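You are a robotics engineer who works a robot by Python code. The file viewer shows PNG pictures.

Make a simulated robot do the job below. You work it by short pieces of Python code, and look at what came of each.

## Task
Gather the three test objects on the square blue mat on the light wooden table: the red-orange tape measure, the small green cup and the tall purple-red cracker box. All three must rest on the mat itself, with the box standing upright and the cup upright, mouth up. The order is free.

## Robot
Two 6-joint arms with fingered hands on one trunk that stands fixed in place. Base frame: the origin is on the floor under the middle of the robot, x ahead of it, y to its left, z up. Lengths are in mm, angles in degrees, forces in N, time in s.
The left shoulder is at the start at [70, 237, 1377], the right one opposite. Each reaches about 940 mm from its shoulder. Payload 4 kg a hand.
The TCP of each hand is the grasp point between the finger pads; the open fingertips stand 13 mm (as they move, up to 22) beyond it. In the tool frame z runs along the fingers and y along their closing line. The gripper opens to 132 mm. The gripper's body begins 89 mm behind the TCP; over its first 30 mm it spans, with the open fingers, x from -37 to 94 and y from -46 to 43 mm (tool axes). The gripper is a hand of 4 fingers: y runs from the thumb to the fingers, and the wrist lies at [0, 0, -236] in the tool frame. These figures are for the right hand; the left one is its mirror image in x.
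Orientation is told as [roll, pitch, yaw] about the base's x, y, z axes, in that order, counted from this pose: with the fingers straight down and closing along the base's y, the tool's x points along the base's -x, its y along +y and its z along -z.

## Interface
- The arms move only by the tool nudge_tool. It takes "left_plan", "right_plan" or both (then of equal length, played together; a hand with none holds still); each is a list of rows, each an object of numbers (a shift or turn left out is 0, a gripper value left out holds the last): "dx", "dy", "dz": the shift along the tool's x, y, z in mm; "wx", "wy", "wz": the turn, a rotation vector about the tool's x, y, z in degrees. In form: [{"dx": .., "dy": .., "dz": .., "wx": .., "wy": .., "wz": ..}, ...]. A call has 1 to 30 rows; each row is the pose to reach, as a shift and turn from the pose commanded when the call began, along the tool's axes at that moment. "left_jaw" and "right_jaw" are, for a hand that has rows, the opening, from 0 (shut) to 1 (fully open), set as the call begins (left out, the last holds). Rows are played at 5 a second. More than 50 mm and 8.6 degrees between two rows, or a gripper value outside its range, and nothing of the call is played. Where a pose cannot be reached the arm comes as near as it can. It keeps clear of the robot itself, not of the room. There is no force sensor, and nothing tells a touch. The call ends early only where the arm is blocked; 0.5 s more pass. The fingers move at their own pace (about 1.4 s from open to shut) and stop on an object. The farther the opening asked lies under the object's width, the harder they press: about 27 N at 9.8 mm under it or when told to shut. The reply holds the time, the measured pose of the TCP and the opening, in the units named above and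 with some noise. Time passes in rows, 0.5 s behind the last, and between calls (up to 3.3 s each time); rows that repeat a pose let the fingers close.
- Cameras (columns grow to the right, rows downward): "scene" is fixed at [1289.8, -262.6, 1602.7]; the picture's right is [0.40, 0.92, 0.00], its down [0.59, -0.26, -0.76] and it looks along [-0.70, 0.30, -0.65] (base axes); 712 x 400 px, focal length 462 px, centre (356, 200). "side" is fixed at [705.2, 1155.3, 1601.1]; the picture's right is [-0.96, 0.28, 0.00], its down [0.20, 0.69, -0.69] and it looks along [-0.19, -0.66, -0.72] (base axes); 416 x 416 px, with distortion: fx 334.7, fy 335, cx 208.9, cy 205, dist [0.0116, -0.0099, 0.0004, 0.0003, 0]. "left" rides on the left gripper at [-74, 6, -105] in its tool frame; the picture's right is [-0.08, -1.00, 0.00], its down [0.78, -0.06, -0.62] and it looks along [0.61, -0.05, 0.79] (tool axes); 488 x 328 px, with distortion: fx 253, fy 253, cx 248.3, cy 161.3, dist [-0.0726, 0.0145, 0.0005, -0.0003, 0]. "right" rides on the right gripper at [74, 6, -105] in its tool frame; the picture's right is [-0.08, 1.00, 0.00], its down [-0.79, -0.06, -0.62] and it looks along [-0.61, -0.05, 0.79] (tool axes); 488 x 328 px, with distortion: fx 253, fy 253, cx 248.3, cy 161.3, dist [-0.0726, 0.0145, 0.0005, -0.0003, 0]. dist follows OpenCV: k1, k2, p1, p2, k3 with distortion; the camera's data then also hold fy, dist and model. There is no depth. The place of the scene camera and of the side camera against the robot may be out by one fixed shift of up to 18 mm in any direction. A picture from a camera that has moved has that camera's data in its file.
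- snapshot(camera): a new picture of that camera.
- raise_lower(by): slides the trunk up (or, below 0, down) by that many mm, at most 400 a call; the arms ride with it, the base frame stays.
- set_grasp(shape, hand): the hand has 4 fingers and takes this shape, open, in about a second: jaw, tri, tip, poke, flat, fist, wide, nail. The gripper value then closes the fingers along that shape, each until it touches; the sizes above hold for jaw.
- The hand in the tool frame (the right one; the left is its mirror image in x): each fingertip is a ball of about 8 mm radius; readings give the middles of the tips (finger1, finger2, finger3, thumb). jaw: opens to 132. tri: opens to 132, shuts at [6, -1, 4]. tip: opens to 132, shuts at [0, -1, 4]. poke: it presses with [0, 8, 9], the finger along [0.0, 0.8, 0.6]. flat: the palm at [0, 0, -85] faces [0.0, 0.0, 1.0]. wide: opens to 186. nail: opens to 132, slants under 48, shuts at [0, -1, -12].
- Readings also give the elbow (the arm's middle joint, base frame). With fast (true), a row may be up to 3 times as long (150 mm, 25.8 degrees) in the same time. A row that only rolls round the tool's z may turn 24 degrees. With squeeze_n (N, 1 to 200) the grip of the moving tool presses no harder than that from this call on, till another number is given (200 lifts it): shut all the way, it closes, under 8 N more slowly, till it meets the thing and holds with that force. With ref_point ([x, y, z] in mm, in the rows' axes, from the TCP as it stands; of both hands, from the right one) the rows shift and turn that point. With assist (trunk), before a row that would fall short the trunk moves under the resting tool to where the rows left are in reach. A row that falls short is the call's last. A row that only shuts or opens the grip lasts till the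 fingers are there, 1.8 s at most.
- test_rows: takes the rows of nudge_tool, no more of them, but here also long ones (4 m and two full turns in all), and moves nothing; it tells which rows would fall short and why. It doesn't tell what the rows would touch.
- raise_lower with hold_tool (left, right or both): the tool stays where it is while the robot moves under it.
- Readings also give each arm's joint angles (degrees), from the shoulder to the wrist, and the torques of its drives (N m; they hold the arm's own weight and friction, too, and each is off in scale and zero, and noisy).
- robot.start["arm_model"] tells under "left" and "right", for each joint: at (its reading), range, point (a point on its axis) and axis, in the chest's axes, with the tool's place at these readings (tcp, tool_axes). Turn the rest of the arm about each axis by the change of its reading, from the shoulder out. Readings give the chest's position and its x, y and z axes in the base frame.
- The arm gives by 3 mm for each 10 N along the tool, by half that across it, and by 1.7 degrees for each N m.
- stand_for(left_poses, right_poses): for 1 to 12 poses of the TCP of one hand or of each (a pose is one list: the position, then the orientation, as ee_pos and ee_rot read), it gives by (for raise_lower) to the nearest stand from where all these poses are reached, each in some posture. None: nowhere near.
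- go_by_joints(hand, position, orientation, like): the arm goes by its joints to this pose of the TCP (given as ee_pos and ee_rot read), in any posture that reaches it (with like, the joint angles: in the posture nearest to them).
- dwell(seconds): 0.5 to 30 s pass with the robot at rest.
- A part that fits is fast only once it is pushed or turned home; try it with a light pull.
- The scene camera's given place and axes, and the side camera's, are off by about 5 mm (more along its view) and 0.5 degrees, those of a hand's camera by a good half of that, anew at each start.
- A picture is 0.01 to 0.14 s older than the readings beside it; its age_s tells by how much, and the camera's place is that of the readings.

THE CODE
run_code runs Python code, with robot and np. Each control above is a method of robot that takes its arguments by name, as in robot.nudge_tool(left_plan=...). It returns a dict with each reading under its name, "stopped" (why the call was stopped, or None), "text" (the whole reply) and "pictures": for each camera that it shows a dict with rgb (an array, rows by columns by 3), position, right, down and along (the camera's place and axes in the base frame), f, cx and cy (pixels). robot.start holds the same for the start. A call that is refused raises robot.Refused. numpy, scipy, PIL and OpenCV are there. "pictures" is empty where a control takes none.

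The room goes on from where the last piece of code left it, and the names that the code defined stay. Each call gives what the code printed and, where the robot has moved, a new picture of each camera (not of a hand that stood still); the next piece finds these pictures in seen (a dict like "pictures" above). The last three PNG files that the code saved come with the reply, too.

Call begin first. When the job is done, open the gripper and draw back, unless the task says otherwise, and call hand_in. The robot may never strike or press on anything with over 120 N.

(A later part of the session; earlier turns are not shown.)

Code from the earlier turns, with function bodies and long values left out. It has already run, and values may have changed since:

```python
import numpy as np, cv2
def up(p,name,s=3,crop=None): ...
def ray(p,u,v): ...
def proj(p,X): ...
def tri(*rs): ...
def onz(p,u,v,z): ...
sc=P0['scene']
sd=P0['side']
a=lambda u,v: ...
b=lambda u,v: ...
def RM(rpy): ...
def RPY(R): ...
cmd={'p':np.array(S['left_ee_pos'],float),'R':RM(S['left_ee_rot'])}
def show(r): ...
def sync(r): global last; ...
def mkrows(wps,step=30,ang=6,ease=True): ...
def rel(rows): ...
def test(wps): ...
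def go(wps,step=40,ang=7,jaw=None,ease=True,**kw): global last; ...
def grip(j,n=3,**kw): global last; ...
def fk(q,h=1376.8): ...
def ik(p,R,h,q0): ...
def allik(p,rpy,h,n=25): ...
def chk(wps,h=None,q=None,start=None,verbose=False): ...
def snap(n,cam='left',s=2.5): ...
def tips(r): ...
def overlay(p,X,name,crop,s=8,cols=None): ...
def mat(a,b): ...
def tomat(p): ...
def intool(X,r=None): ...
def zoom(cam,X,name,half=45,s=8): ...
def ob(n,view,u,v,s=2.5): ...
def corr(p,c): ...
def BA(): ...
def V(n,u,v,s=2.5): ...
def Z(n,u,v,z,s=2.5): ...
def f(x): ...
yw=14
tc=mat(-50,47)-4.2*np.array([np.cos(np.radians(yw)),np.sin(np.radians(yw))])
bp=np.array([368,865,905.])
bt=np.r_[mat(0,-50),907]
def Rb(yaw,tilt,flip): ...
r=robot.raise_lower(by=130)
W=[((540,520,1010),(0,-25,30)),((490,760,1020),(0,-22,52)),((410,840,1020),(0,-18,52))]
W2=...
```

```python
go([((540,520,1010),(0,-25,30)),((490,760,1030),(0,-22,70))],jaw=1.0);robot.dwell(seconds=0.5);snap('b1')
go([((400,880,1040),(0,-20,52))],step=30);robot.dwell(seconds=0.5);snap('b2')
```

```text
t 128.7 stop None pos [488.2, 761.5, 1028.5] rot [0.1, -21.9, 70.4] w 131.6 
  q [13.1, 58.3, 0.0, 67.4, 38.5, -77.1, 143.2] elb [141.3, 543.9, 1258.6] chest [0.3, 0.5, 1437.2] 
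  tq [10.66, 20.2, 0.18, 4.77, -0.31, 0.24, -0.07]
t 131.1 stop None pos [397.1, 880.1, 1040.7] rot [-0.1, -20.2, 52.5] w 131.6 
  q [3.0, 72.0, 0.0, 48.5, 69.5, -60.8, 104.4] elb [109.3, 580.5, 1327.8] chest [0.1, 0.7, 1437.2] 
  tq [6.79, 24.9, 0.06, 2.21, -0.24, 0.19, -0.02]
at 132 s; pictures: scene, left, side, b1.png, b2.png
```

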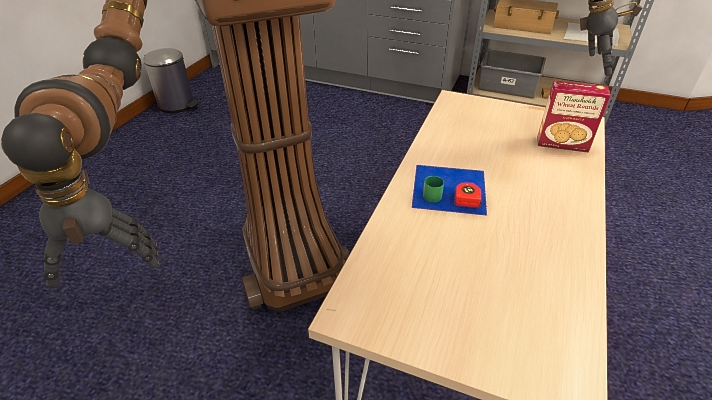

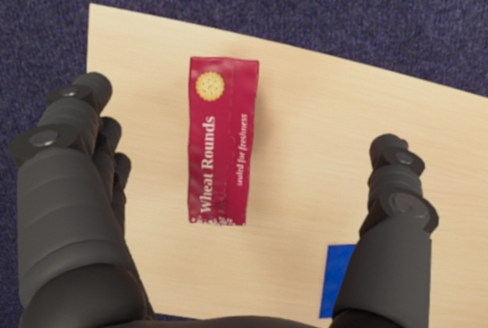

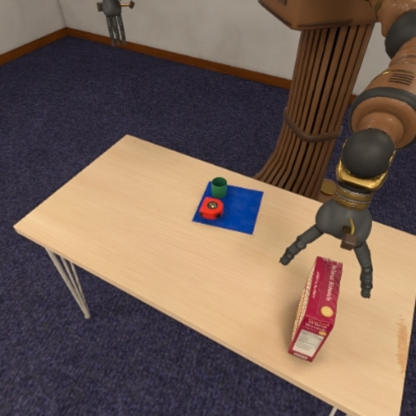

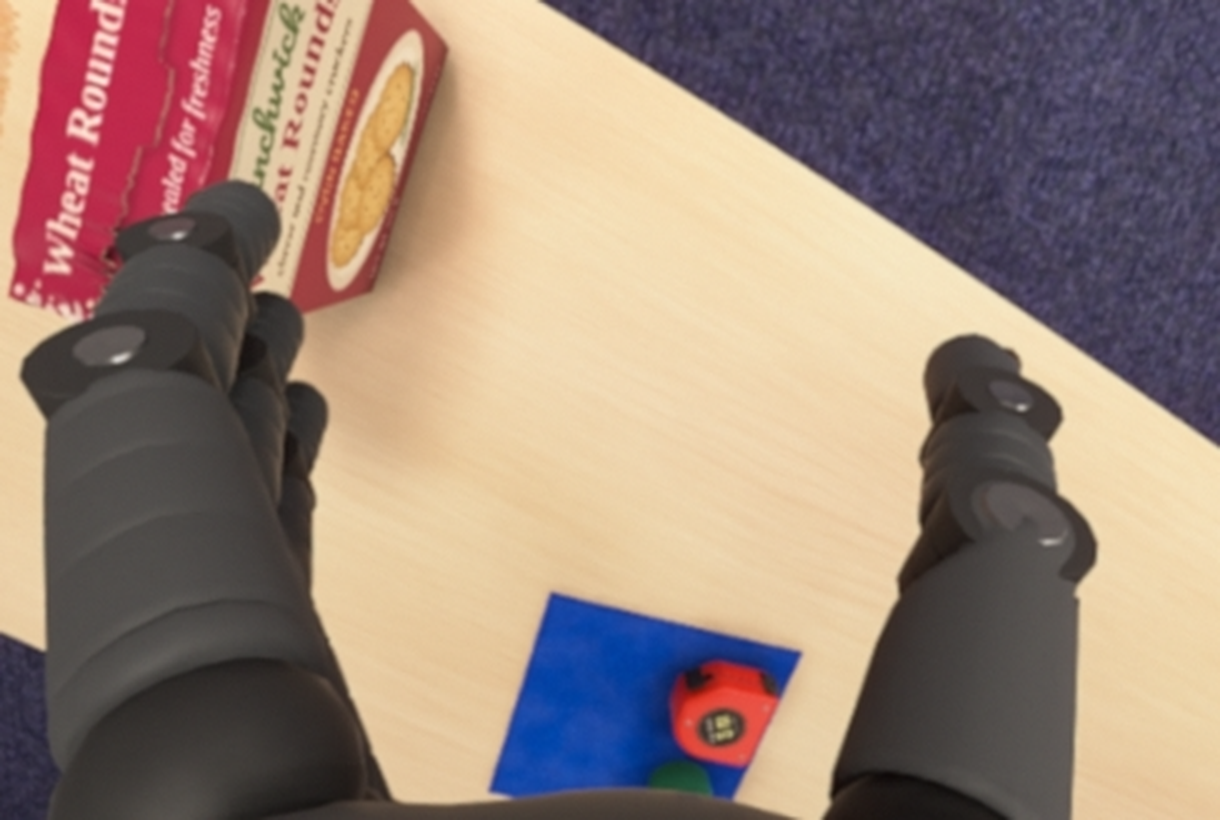

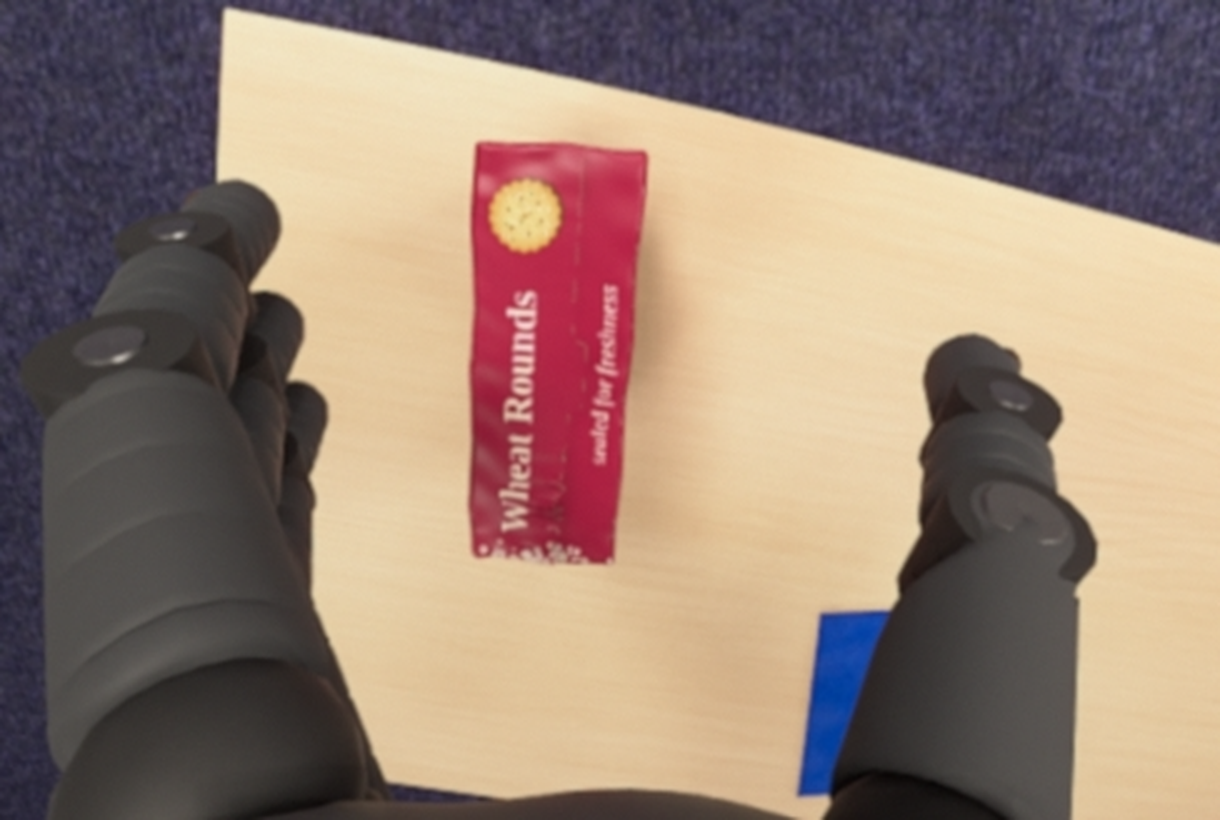

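```python
print(tri(V('b1',9,296),V('b2',472,555)));print(tri(V('b1',211,13),V('b2',611,289)));print(tri(V('b1',56,265),V('b2',514,521)))
print('bottom',Z('b1',448,47,738.5),Z('b1',372,291,738.5))
for z in (946,950):
    Cn=np.array([Z('b2',*uv,z) for uv in [(476,142),(648,151),(615,564),(472,555)]]);print(Cn,Cn.mean(0))
    d=(Cn[0]+Cn[1]-Cn[2]-Cn[3])/2;w=(Cn[0]+Cn[3]-Cn[1]-Cn[2])/2;print(np.linalg.norm(d),np.linalg.norm(w),np.degrees(np.arctan2(d[1],d[0])))
```

```text
(array([291.9, 821.7, 943.7]), [0.7, 0.7])
(array([396.8, 879. , 946.7]), [1.3, 1.3])
(array([316.2, 825.6, 947. ]), [1.0, 1.0])
bottom [430.6 911.  738.5] [335.2 787.  738.5]
[[387.8 944.  946. ]
 [433.1 910.7 946. ]
 [338.5 787.7 946. ]
 [293.8 823.1 946. ]] [363.3   866.375 946.   ]
154.1567140931591 56.612034939577946 52.286375754233724
[[388.2 943.3 950. ]
 [432.7 910.6 950. ]
 [339.8 789.8 950. ]
 [295.9 824.6 950. ]] [364.15  867.075 950.   ]
151.37642650029764 55.61207153127824 52.28601973788544
at 132 s; pictures: none, as the robot has not moved
```

```python
rb=(0,-20,52.3);GB=np.array([360.,866.3,903.])
W=[((GB[0],GB[1],990),rb),(GB,rb)];chk(W)
go(W[:1],step=20,jaw=0.8);robot.dwell(seconds=0.5);snap('b3',s=2)
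r=go(W[1:],step=15);robot.dwell(seconds=0.5);snap('b4',s=2);zoom('side',cmd['p'],'b',60,6)
```

```text
((np.float64(360.0), np.float64(866.3), 990), (0, -20, 52.3)) q [-13.  74.   0.  53.  78. -51. 107.] margin 47 err 0.0 dq 6 elbowz 1325 [  78.  580. 1331.]
(array([360. , 866.3, 903. ]), (0, -20, 52.3)) q [  9.  58.   0.  32.  63. -50.  93.] margin 30 err 0.0 dq 9 elbowz 1258 [ 131.  542. 1258.]
t 133.1 stop None pos [358.1, 868.1, 992.0] rot [-0.1, -20.3, 52.7] w 104.9 
  q [-15.5, 75.1, 0.0, 53.7, 80.9, -49.2, 108.2] elb [74.5, 580.5, 1341.3] chest [0.0, 0.6, 1437.2] 
  tq [5.52, 23.27, -0.02, -0.17, -0.26, 0.15, -0.05]
t 135.9 stop None pos [357.7, 867.3, 906.0] rot [-0.1, -20.1, 52.6] w 105.6 
  q [7.1, 59.3, 0.0, 34.2, 64.3, -49.3, 93.9] elb [124.4, 545.1, 1258.5] chest [-0.1, 0.6, 1437.2] 
  tq [7.07, 23.11, 0.16, 1.99, -0.19, 0.38, -0.09]
b crop origin 261 238
at 136 s; pictures: scene, left, side, b3.png, b4.png, b.png
```

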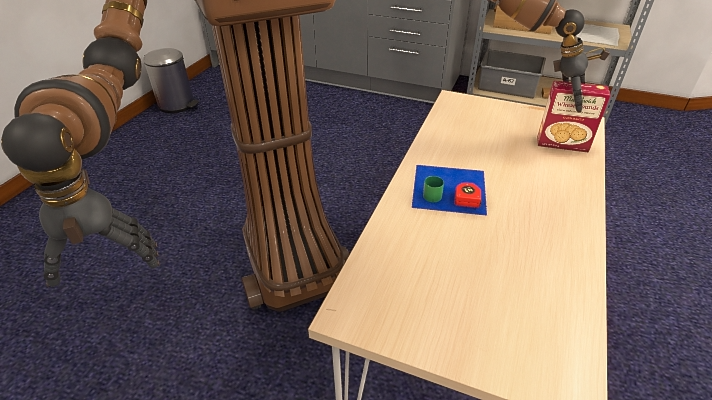

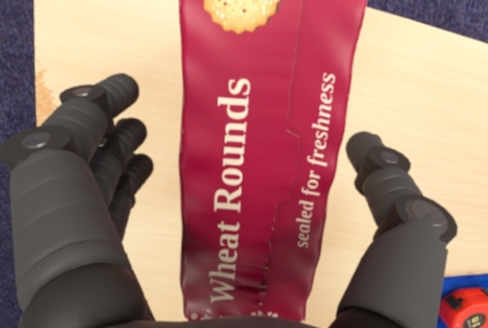

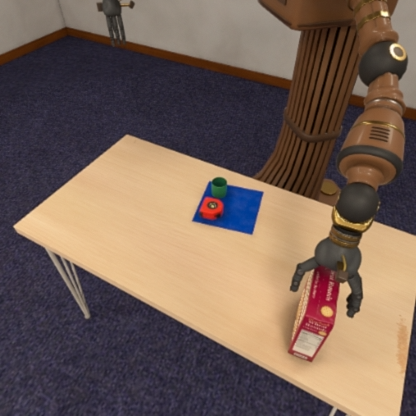

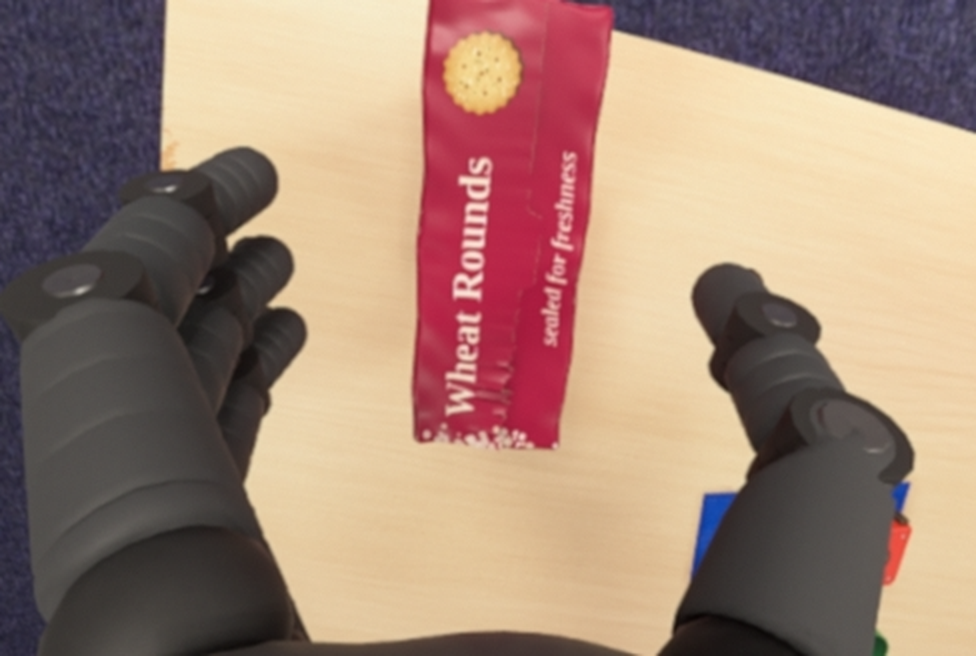

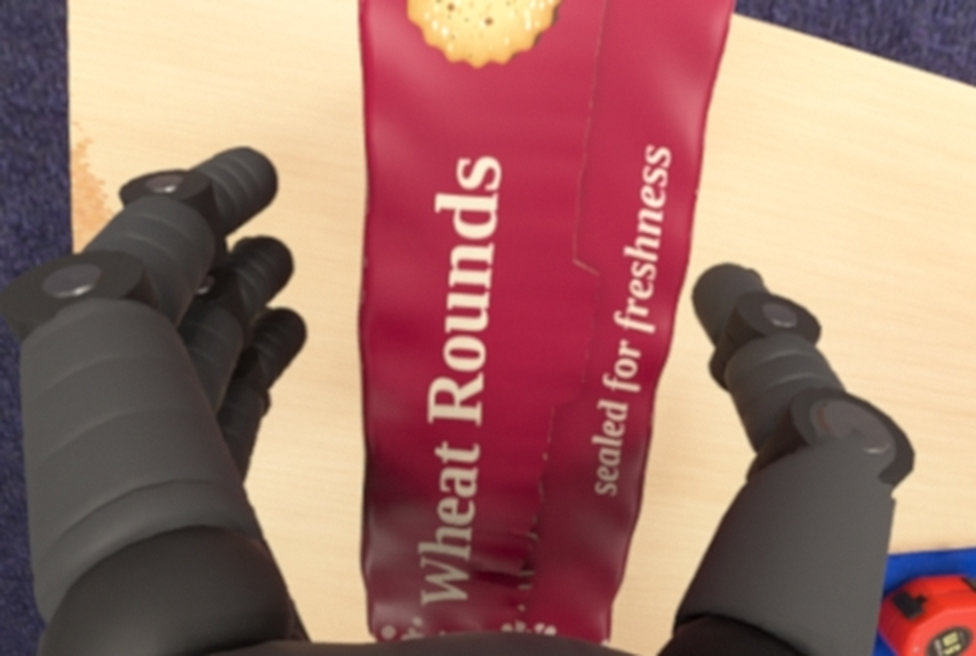

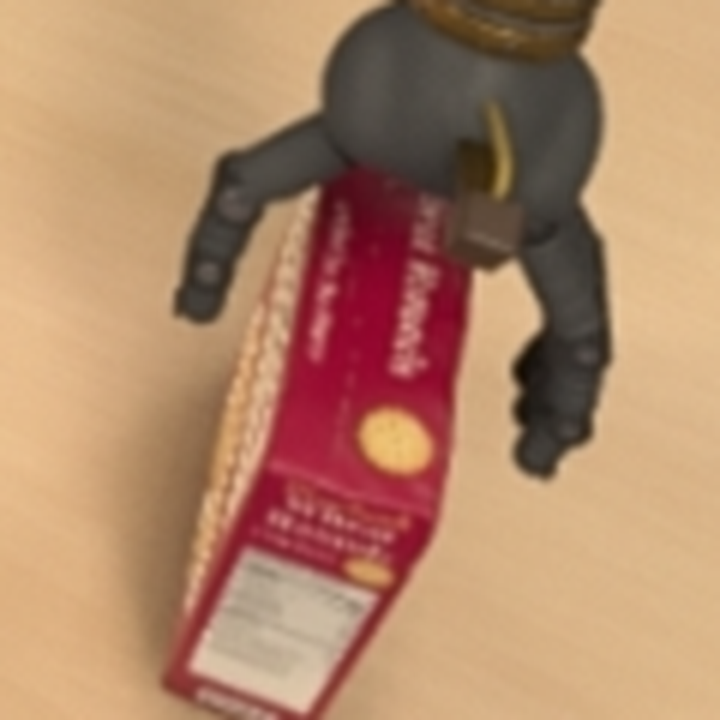

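```python
print(tri(V('b3',570,154,2),V('b4',660,148,2),V('b2',611,289)))
E=intool([Z('b4',*uv,946,2) for uv in [(360,20),(732,20),(362,320),(672,320),(365,600),(615,600)]]);print(E)
cy=E[:,1].mean();print(cy)
go([(cmd['p']+cmd['R'][:,1]*(cy+2),(0,-19.9,52.0))],step=3)
r=grip(0.5,3)
r=grip(0.35,6,squeeze_n=200);print(r['left_fingertips']);zb=r['left_ee_pos'][2];pb=np.array(r['left_ee_pos']);rotb=r['left_ee_rot'];snap('t1',s=1.5)
r=go([(cmd['p']+[0,0,17],None)],step=5);print(r['left_fingertips'])
r=robot.dwell(seconds=2);print(r['left_gripper_width'],r['left_fingertips']);snap('t2',s=1.5);zoom('scene',cmd['p']-[0,0,60],'a',60,6)
```

```text
(array([397.4, 878.9, 941.7]), [0.9, 0.7, 0.3])
[[-59.6  25.1 -20.8]
 [-64.3 -31.8 -19. ]
 [-15.1  24.8 -37.1]
 [-18.2 -30.3 -35.9]
 [ 45.4  25.5 -59.3]
 [ 43.6 -29.8 -58.5]]
-2.75
t 136.8 stop None pos [357.3, 866.7, 904.5] rot [0.0, -20.1, 52.6] w 105.6 
  q [6.6, 59.3, 0.0, 34.7, 64.3, -49.2, 94.3] elb [121.1, 547.1, 1259.2] chest [0.1, 0.6, 1437.2] 
  tq [6.75, 23.8, 0.11, 2.63, -0.08, 0.36, -0.06]
t 139.0 stop None pos [358.6, 867.3, 904.5] rot [-0.1, -20.1, 52.6] w 65.3 
  q [6.9, 59.3, 0.0, 34.5, 64.2, -49.3, 94.2] elb [123.4, 544.9, 1255.6] chest [0.0, 0.7, 1437.2] 
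  tq [6.36, 23.42, -0.01, 2.3, -0.11, 0.3, -0.12]
t 141.2 stop None pos [358.7, 867.5, 904.3] rot [0.0, -20.1, 52.6] w 53.8 
  q [6.9, 59.2, 0.0, 34.5, 63.9, -49.3, 94.4] elb [123.4, 544.9, 1255.6] chest [0.1, 0.7, 1437.2] 
  tq [6.43, 23.74, 0.09, 3.01, -0.15, 0.18, -0.04]
[[-23.2, 33.5, 4.7], [0.5, 34.1, 5.1], [23.7, 34.4, 5.0], [-0.2, -37.1, 3.0]]
t 142.9 stop None pos [356.5, 865.2, 920.5] rot [-0.1, -20.0, 52.6] w 53.5 
  q [1.1, 62.2, 0.0, 40.8, 66.9, -50.1, 98.8] elb [104.6, 556.7, 1269.2] chest [0.5, 1.1, 1436.7] 
  tq [7.27, 26.49, 0.13, 2.67, -0.22, 0.49, 0.0]
[[-23.2, 33.5, 4.7], [0.5, 34.1, 5.1], [23.7, 34.4, 5.0], [-0.2, -37.1, 3.0]]
53.5 [[-23.2, 33.5, 4.7], [0.5, 34.1, 5.1], [23.7, 34.4, 5.0], [-0.2, -37.1, 3.0]]
a crop origin 509 49
at 145 s; pictures: scene, left, side, t1.png, t2.png, a.png
```

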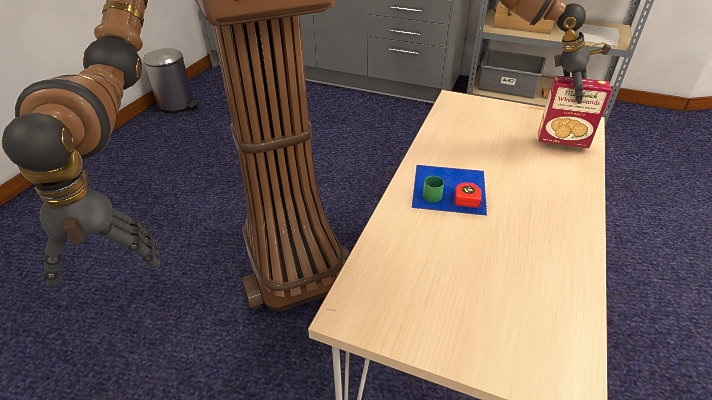

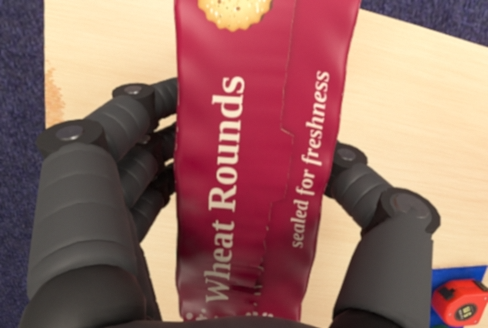

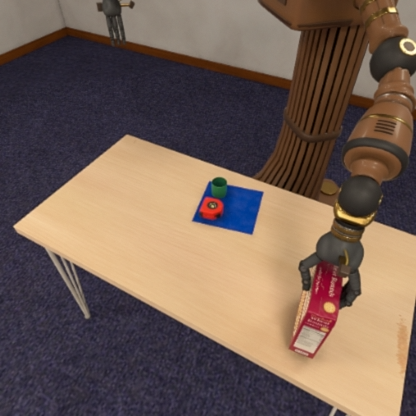

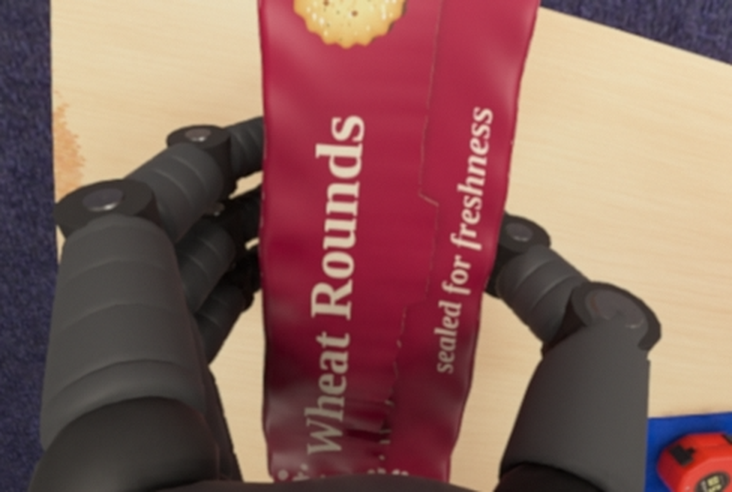

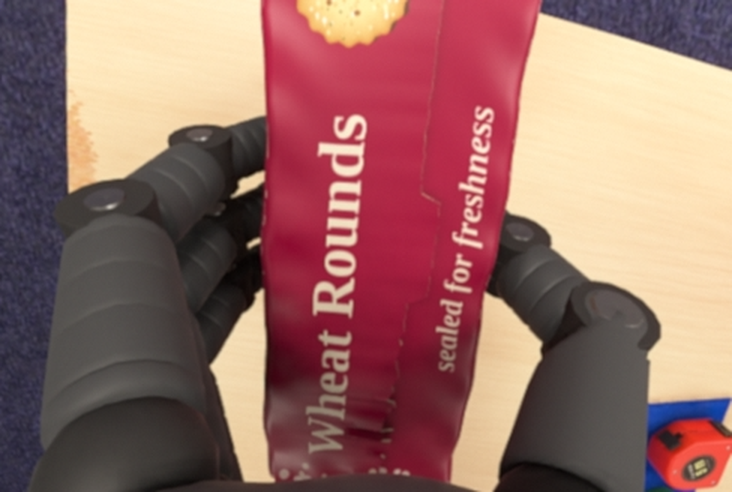

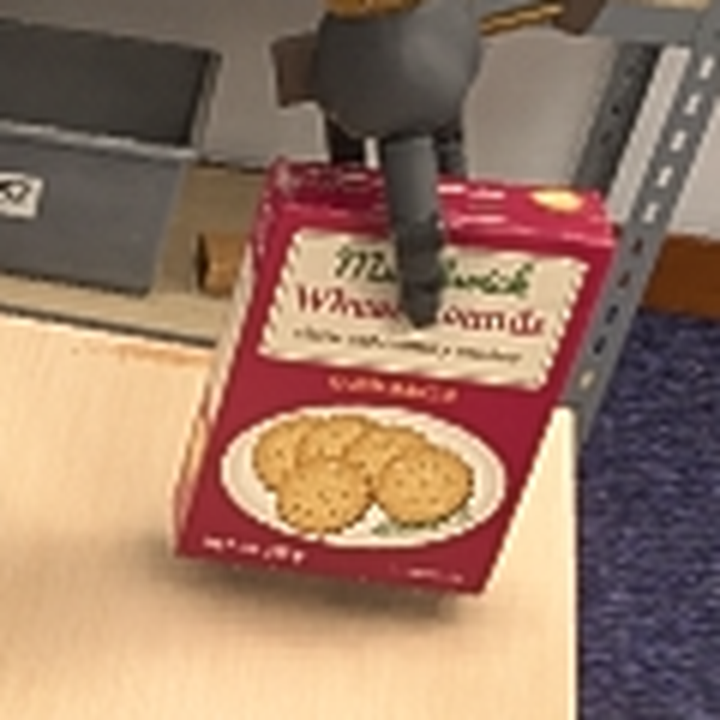

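```python
r=go([((460,730,924),(0,-20,54))],step=16,ang=3)
if r['left_gripper_width']>50:
    r=go([((*mat(200,-49),924),(0,-20,57.4))],step=16,ang=3)
print(r['left_fingertips']);snap('t3',s=1.5);zoom('scene',cmd['p']-[0,0,80],'a',80,5);zoom('side',cmd['p']-[0,0,80],'b',80,5)
```

```text
t 148.3 stop None pos [457.2, 731.4, 924.0] rot [-0.4, -20.2, 54.3] w 53.5 
  q [0.8, 55.5, 0.0, 67.2, 44.6, -61.8, 129.7] elb [104.4, 529.0, 1232.9] chest [0.5, 0.8, 1436.7] 
  tq [10.18, 21.69, -0.11, 4.14, -0.5, 0.5, -0.07]
t 151.4 stop None pos [478.4, 593.1, 923.4] rot [0.3, -20.0, 57.7] w 53.5 
  q [-1.3, 45.4, 0.0, 87.9, 28.2, -76.5, 148.7] elb [95.2, 492.5, 1183.9] chest [0.4, 0.7, 1436.7] 
  tq [10.89, 16.41, 0.06, 6.06, -0.68, 0.32, -0.01]
[[-23.2, 33.5, 4.7], [0.5, 34.1, 5.1], [23.7, 34.4, 5.0], [-0.2, -37.1, 3.0]]
a crop origin 442 72
b crop origin 149 153
at 151 s; pictures: scene, left, side, t3.png, a.png, b.png
```

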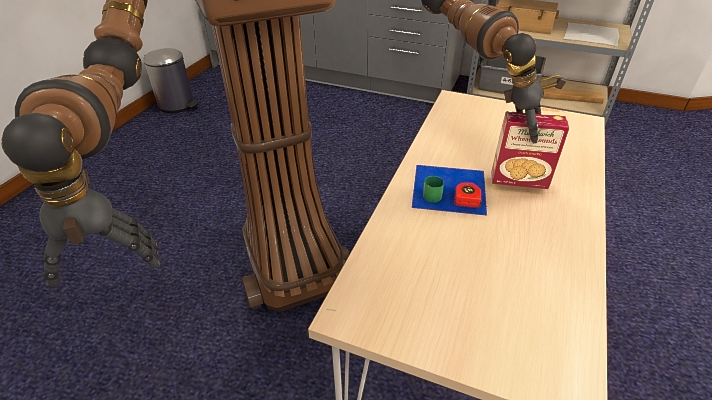

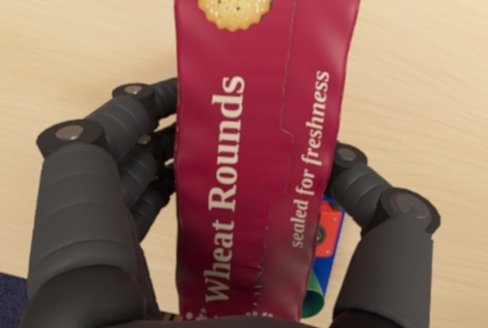

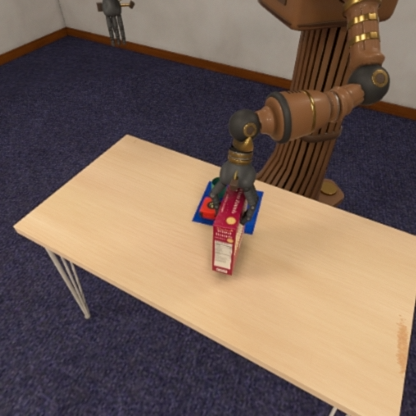

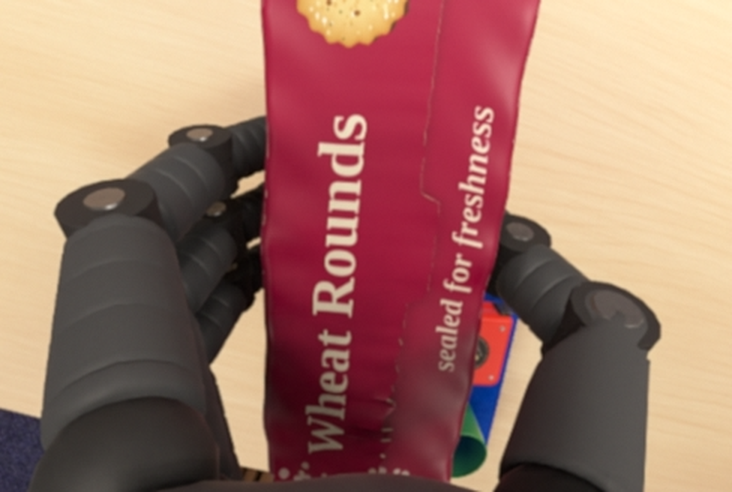

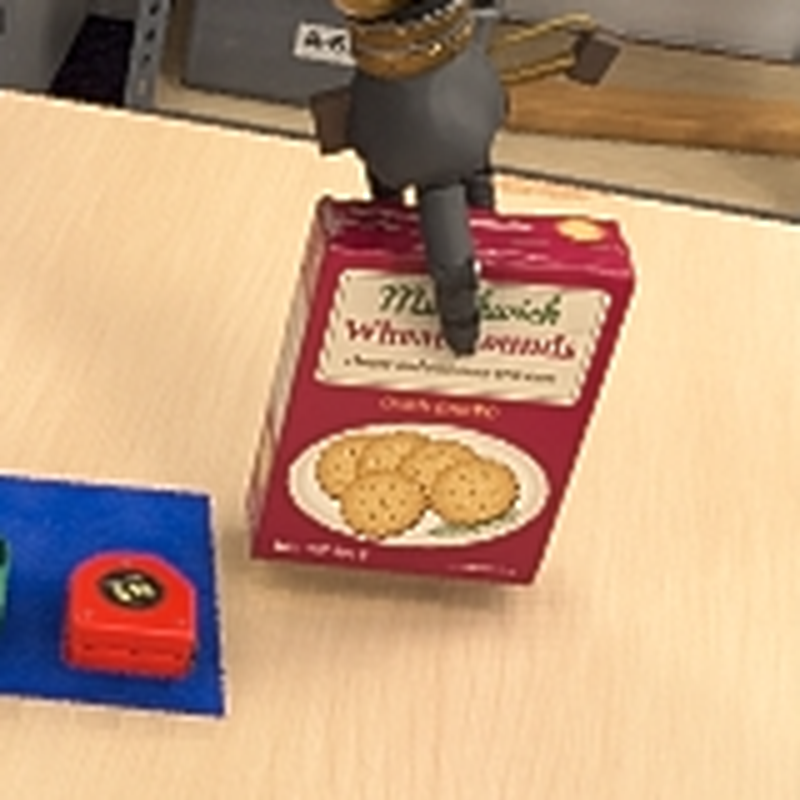

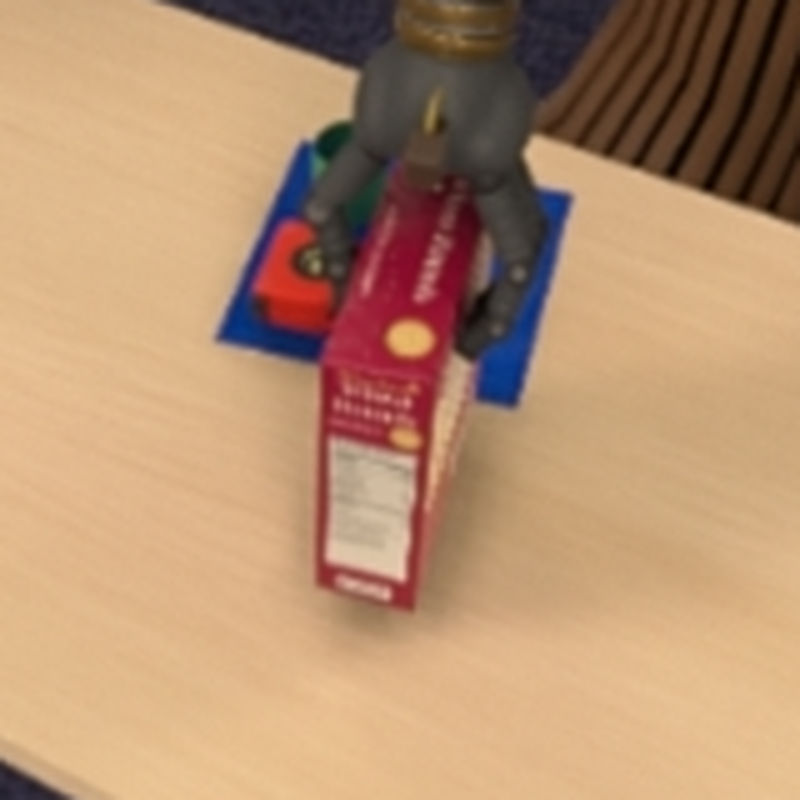

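```python
A=lambda u,v:ray(sc,442+u/5-.5,72+v/5-.5);B=lambda u,v:ray(sd,149+u/5-.5,153+v/5-.5)
off=np.array([7,8,18.5])
for n,x,y in [('bottom',(533,584),(316,583)),('top',(633,281),(323,365))]:
    X=tri(A(*x),B(*y))[0]-off;print(n,tomat(X),X[2])
r=go([((*mat(-1,-49),923),(0,-20,57.2))],step=14,ang=3);print(r['left_fingertips'],tomat(r['left_ee_pos']))
zoom('scene',cmd['p']-[0,0,90],'a',70,6);zoom('side',cmd['p']-[0,0,90],'b',70,6)
```

```text
bottom [277.4 -18.1] 757.9
top [278.6 -22.2] 955.2
t 156.0 stop None pos [372.8, 423.2, 925.7] rot [0.3, -20.0, 57.7] w 54.1 
  q [-20.3, 32.7, 0.0, 119.6, 11.3, -89.2, 162.6] elb [-3.5, 429.1, 1140.7] chest [1.0, 0.5, 1436.3] 
  tq [4.67, 8.98, 0.53, 8.7, -0.85, -0.07, -0.07]
[[-23.2, 33.5, 4.7], [0.5, 34.1, 5.1], [23.7, 34.4, 5.0], [-0.2, -37.1, 3.0]] [ -0.  -48.9]
a crop origin 380 79
b crop origin 174 119
at 156 s; pictures: scene, left, side, a.png, b.png
```

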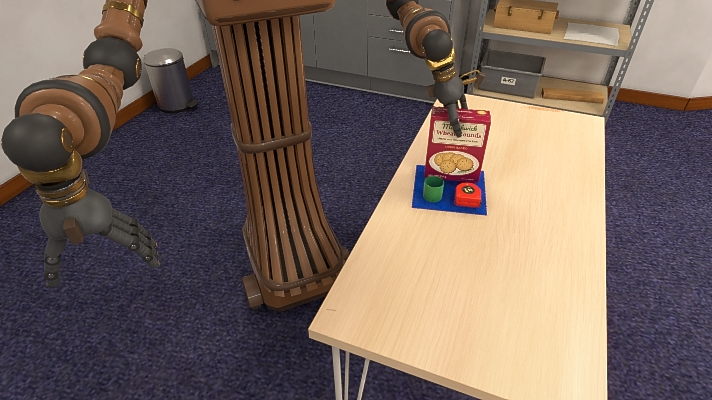

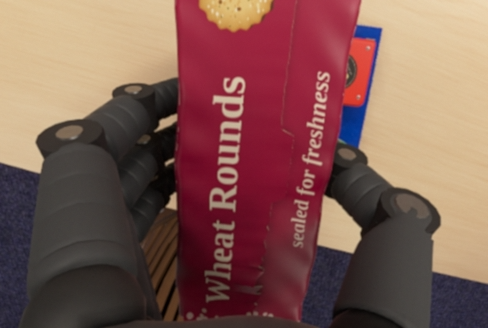

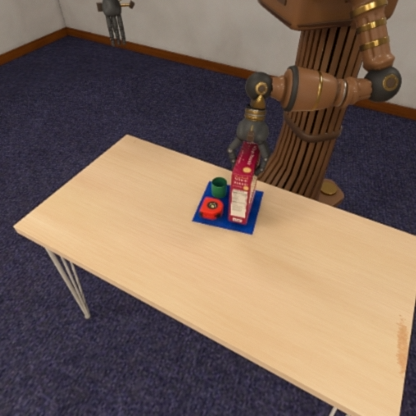

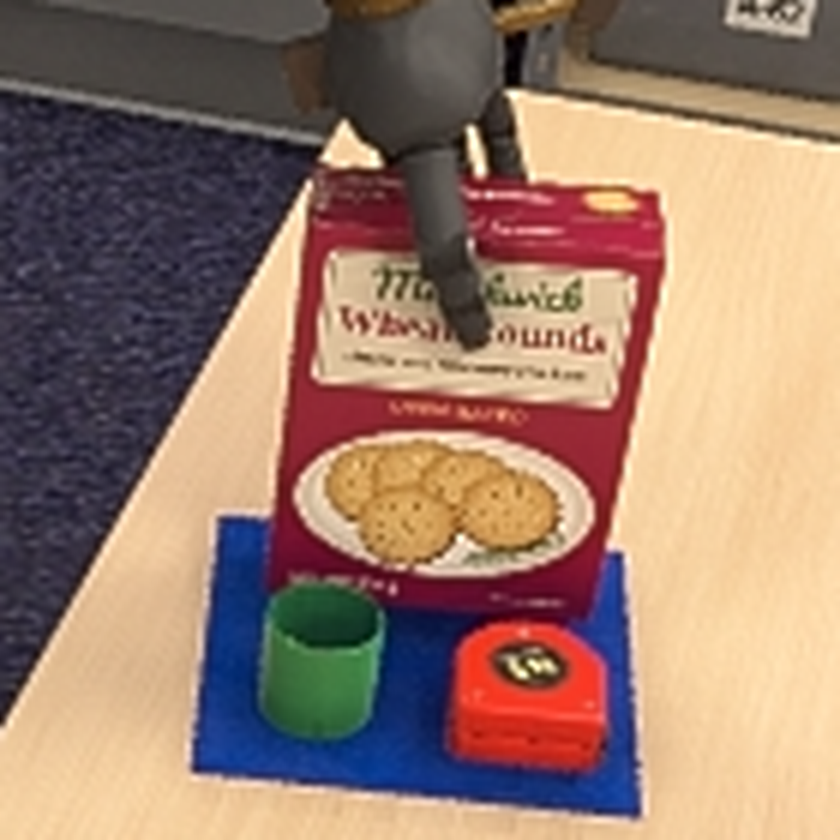

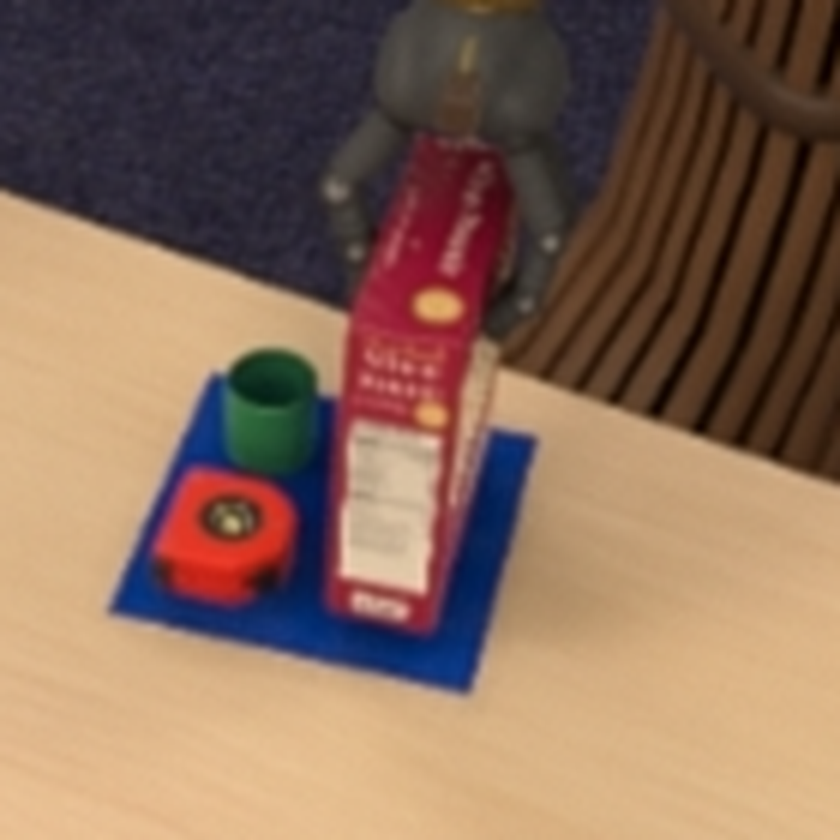

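```python
r=go([(cmd['p']-[0,0,14],None)],step=4)
for i in range(4):
    e=r['left_ee_pos'][2]-(zb+1.3)
    if e<0.6: break
    r=go([(cmd['p']-[0,0,min(e,3)],None)],step=2)
print(cmd['p'],zb)
r=grip(0.47,4);r=grip(0.75,4);snap('t4',s=1.5)
zoom('scene',cmd['p']-[0,0,80],'a',70,6);zoom('side',cmd['p']-[0,0,80],'b',70,6)
```

```text
t 157.2 stop None pos [371.8, 424.4, 911.4] rot [0.3, -20.0, 57.7] w 54.1 
  q [-20.4, 31.1, 0.0, 117.7, 9.9, -87.4, 161.5] elb [-8.4, 421.4, 1140.1] chest [0.9, 0.6, 1436.3] 
  tq [3.95, 9.02, 0.53, 7.92, -0.63, 0.12, -0.02]
t 158.1 stop None pos [372.2, 422.9, 907.3] rot [0.3, -20.1, 57.7] w 54.1 
  q [-20.3, 30.6, 0.0, 117.2, 9.4, -87.1, 161.1] elb [-7.0, 418.0, 1137.0] chest [0.2, -0.0, 1436.5] 
  tq [4.47, 8.08, 0.14, 6.94, -0.75, 0.03, 0.0]
t 158.5 stop None pos [372.2, 422.9, 907.0] rot [0.4, -20.1, 57.7] w 53.5 
  q [-20.2, 30.4, 0.0, 117.1, 9.2, -87.1, 161.0] elb [-10.4, 418.0, 1136.4] chest [-0.1, -0.0, 1436.5] 
  tq [3.46, 6.98, 0.34, 5.9, -0.23, 0.31, -0.05]
t 159.0 stop None pos [372.5, 422.9, 908.2] rot [0.2, -20.4, 57.7] w 53.5 
  q [-20.4, 30.3, 0.0, 117.1, 9.0, -86.9, 161.0] elb [-10.4, 418.0, 1136.4] chest [-0.1, -0.3, 1436.5] 
  tq [0.1, 5.26, -0.16, 4.63, 0.98, -0.08, 0.01]
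t 159.7 stop None pos [372.6, 423.0, 907.9] rot [0.1, -20.4, 57.7] w 53.6 
  q [-20.3, 30.3, 0.0, 117.0, 9.0, -86.7, 160.9] elb [-10.4, 418.0, 1136.4] chest [-0.3, -0.2, 1436.0] 
  tq [0.26, 5.5, 0.4, 2.89, 0.86, -0.04, -0.04]
[372.1766735  422.43832865 900.3       ] 904.3
t 161.1 stop None pos [370.8, 423.0, 902.3] rot [0.2, -20.1, 57.7] w 60.7 
  q [-20.4, 29.9, 0.0, 116.2, 8.8, -86.0, 160.7] elb [-11.9, 412.8, 1134.0] chest [0.4, 0.6, 1436.4] 
  tq [2.8, 7.99, 0.14, 6.87, -0.41, -0.06, -0.05]
t 162.9 stop None pos [370.7, 423.0, 902.4] rot [0.2, -20.1, 57.7] w 97.8 
  q [-20.4, 29.9, 0.0, 116.2, 8.8, -86.0, 160.7] elb [-11.9, 412.8, 1134.0] chest [0.2, 0.5, 1436.4] 
  tq [2.83, 7.62, 0.22, 6.93, -0.45, 0.01, -0.07]
a crop origin 379 83
b crop origin 173 122
at 163 s; pictures: scene, left, side, t4.png, a.png, b.png
```

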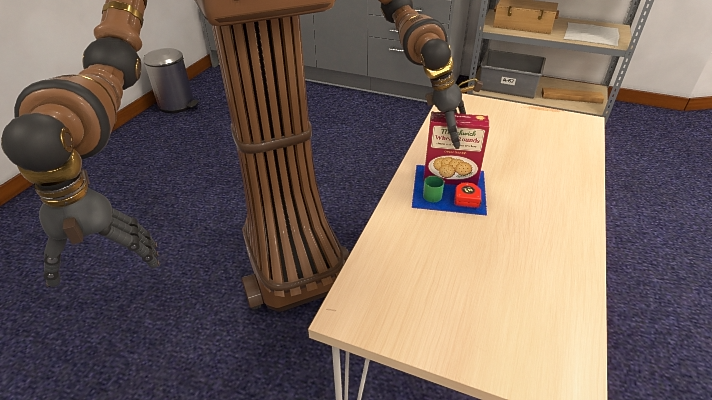

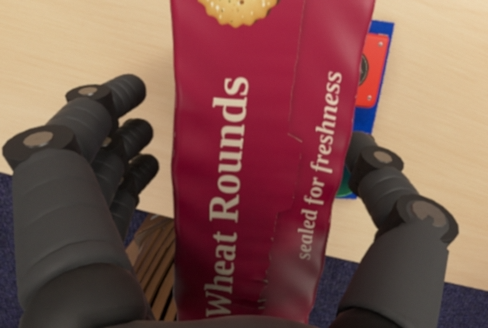

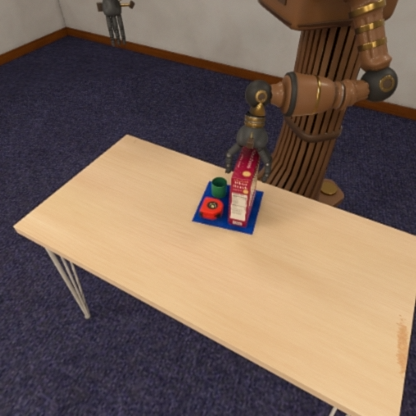

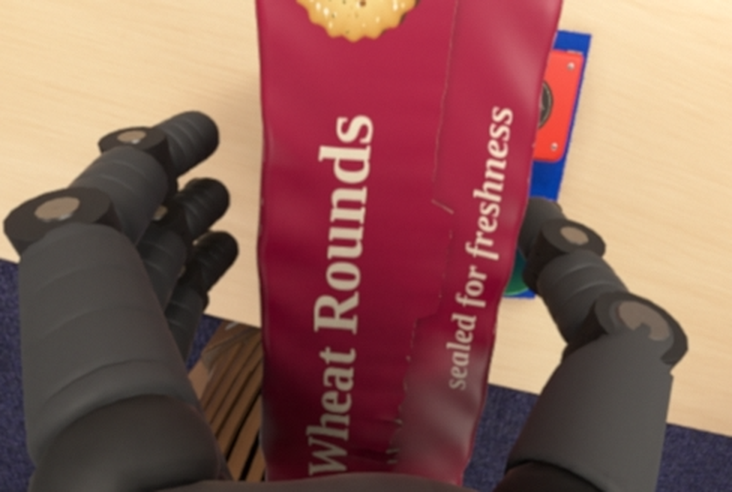

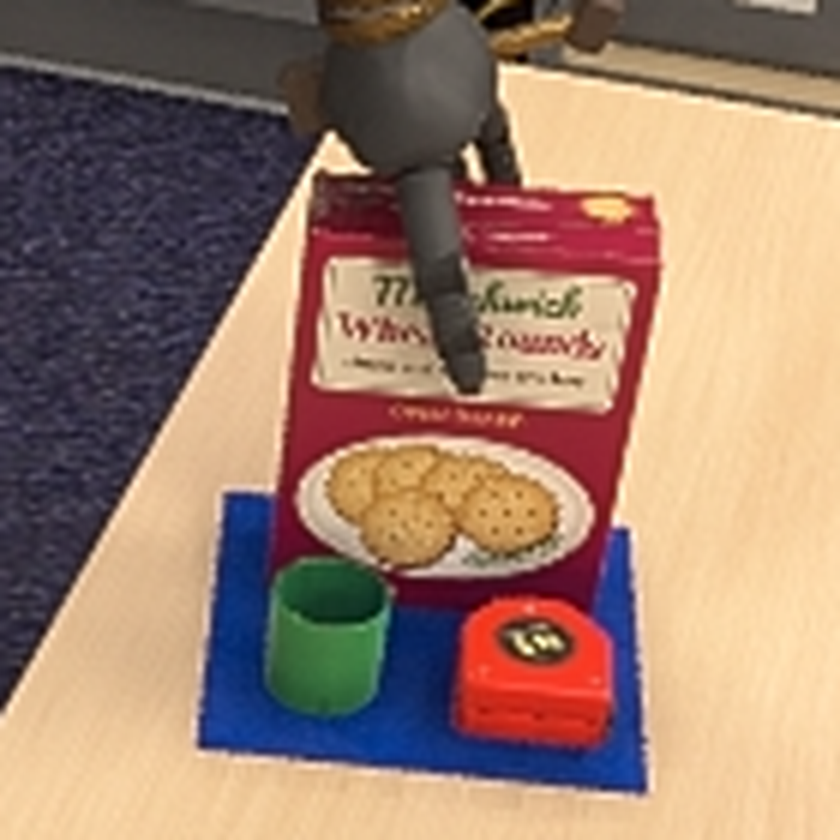

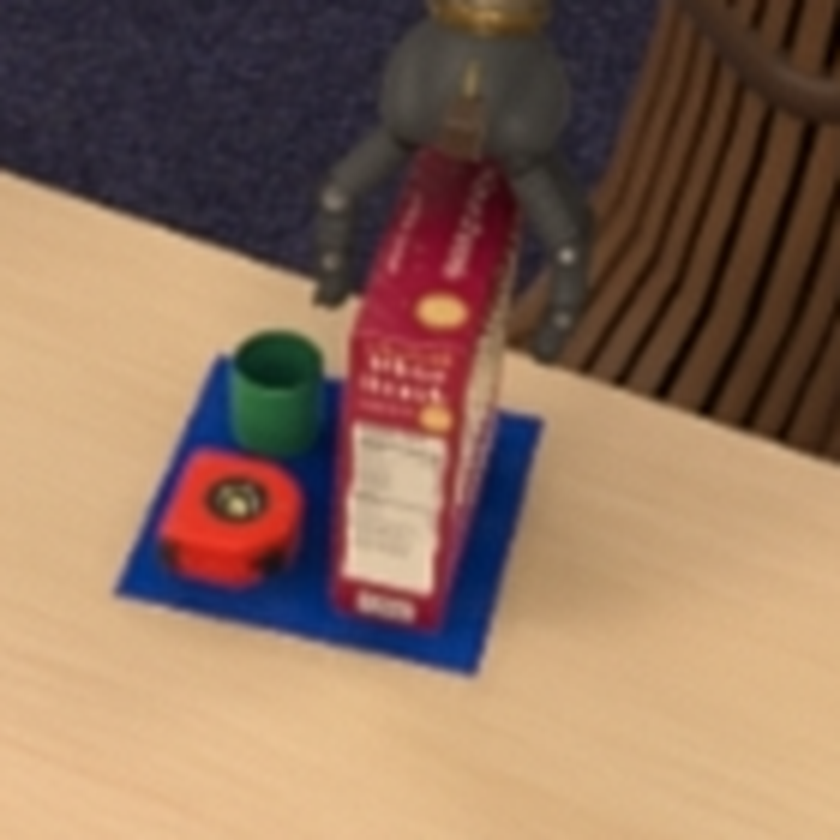

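```python
grip(1.0,3)
p=cmd['p'].copy()
W1=[((p[0],p[1],990),(0,-20,52)),((p[0]+15,p[1],1030),(0,-22,42))];W2=[((600,400,1040),(0,-15,10))]
chk(W1+W2);t_=test(W1+W2)
if 'every row' in t_['text']:
    go(W1,step=20);go(W2,step=30);robot.dwell(seconds=2);snap('f1')
    zoom('scene',[414,397,820],'a',70,6);zoom('side',[414,397,820],'b',70,6)
```

```text
t 164.3 stop None pos [370.7, 423.0, 902.4] rot [0.2, -20.1, 57.7] w 131.9 
  q [-20.4, 29.8, 0.0, 116.2, 8.8, -86.0, 160.7] elb [-11.9, 412.8, 1134.0] chest [0.2, 0.5, 1436.4] 
  tq [3.62, 7.96, -0.15, 6.74, -0.4, -0.06, -0.05]
((np.float64(372.1766734990757), np.float64(422.4383286504603), 990), (0, -20, 52)) q [-21.  46.   0. 129.  23. -93. 167.] margin 5 err 0.0 dq 7 elbowz 1149 [   8.  495. 1194.]
((np.float64(387.1766734990757), np.float64(422.4383286504603), 1030), (0, -22, 42)) q [-22.  58.   0. 133.  30. -89. 167.] margin 5 err 0.0 dq 4 elbowz 1209 [  27.  539. 1247.]
((600, 400, 1040), (0, -15, 10)) q [  22.   25.    0.   94.   22. -101.  101.] margin 14 err 0.0 dq 11 elbowz 1139 [ 219.  387. 1146.]
every row is in reach
left fingertips at the last pose, as now bent (base frame): [[609.0, 478.0, 1042.0], [587.0, 474.0, 1036.0], [565.0, 471.0, 1029.0], [614.0, 327.0, 1036.0]]
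t 167.1 stop None pos [386.4, 422.5, 1030.5] rot [0.0, -22.2, 42.2] w 131.9 
  q [-22.3, 57.5, 0.0, 133.0, 29.8, -88.6, 167.0] elb [26.7, 538.6, 1250.8] chest [0.1, 0.5, 1436.4] 
  tq [5.0, 12.01, -0.02, 4.46, -0.58, -0.2, -0.09]
t 169.6 stop None pos [599.7, 402.3, 1042.1] rot [0.1, -15.1, 10.1] w 131.9 
  q [21.8, 25.1, 0.0, 94.5, 22.6, -101.1, 101.1] elb [218.6, 391.5, 1146.0] chest [0.3, 0.5, 1436.4] 
  tq [14.99, 7.34, 0.12, 6.67, -0.14, 0.11, 0.0]
a crop origin 379 92
b crop origin 159 119
at 172 s; pictures: scene, left, side, f1.png, a.png, b.png
```

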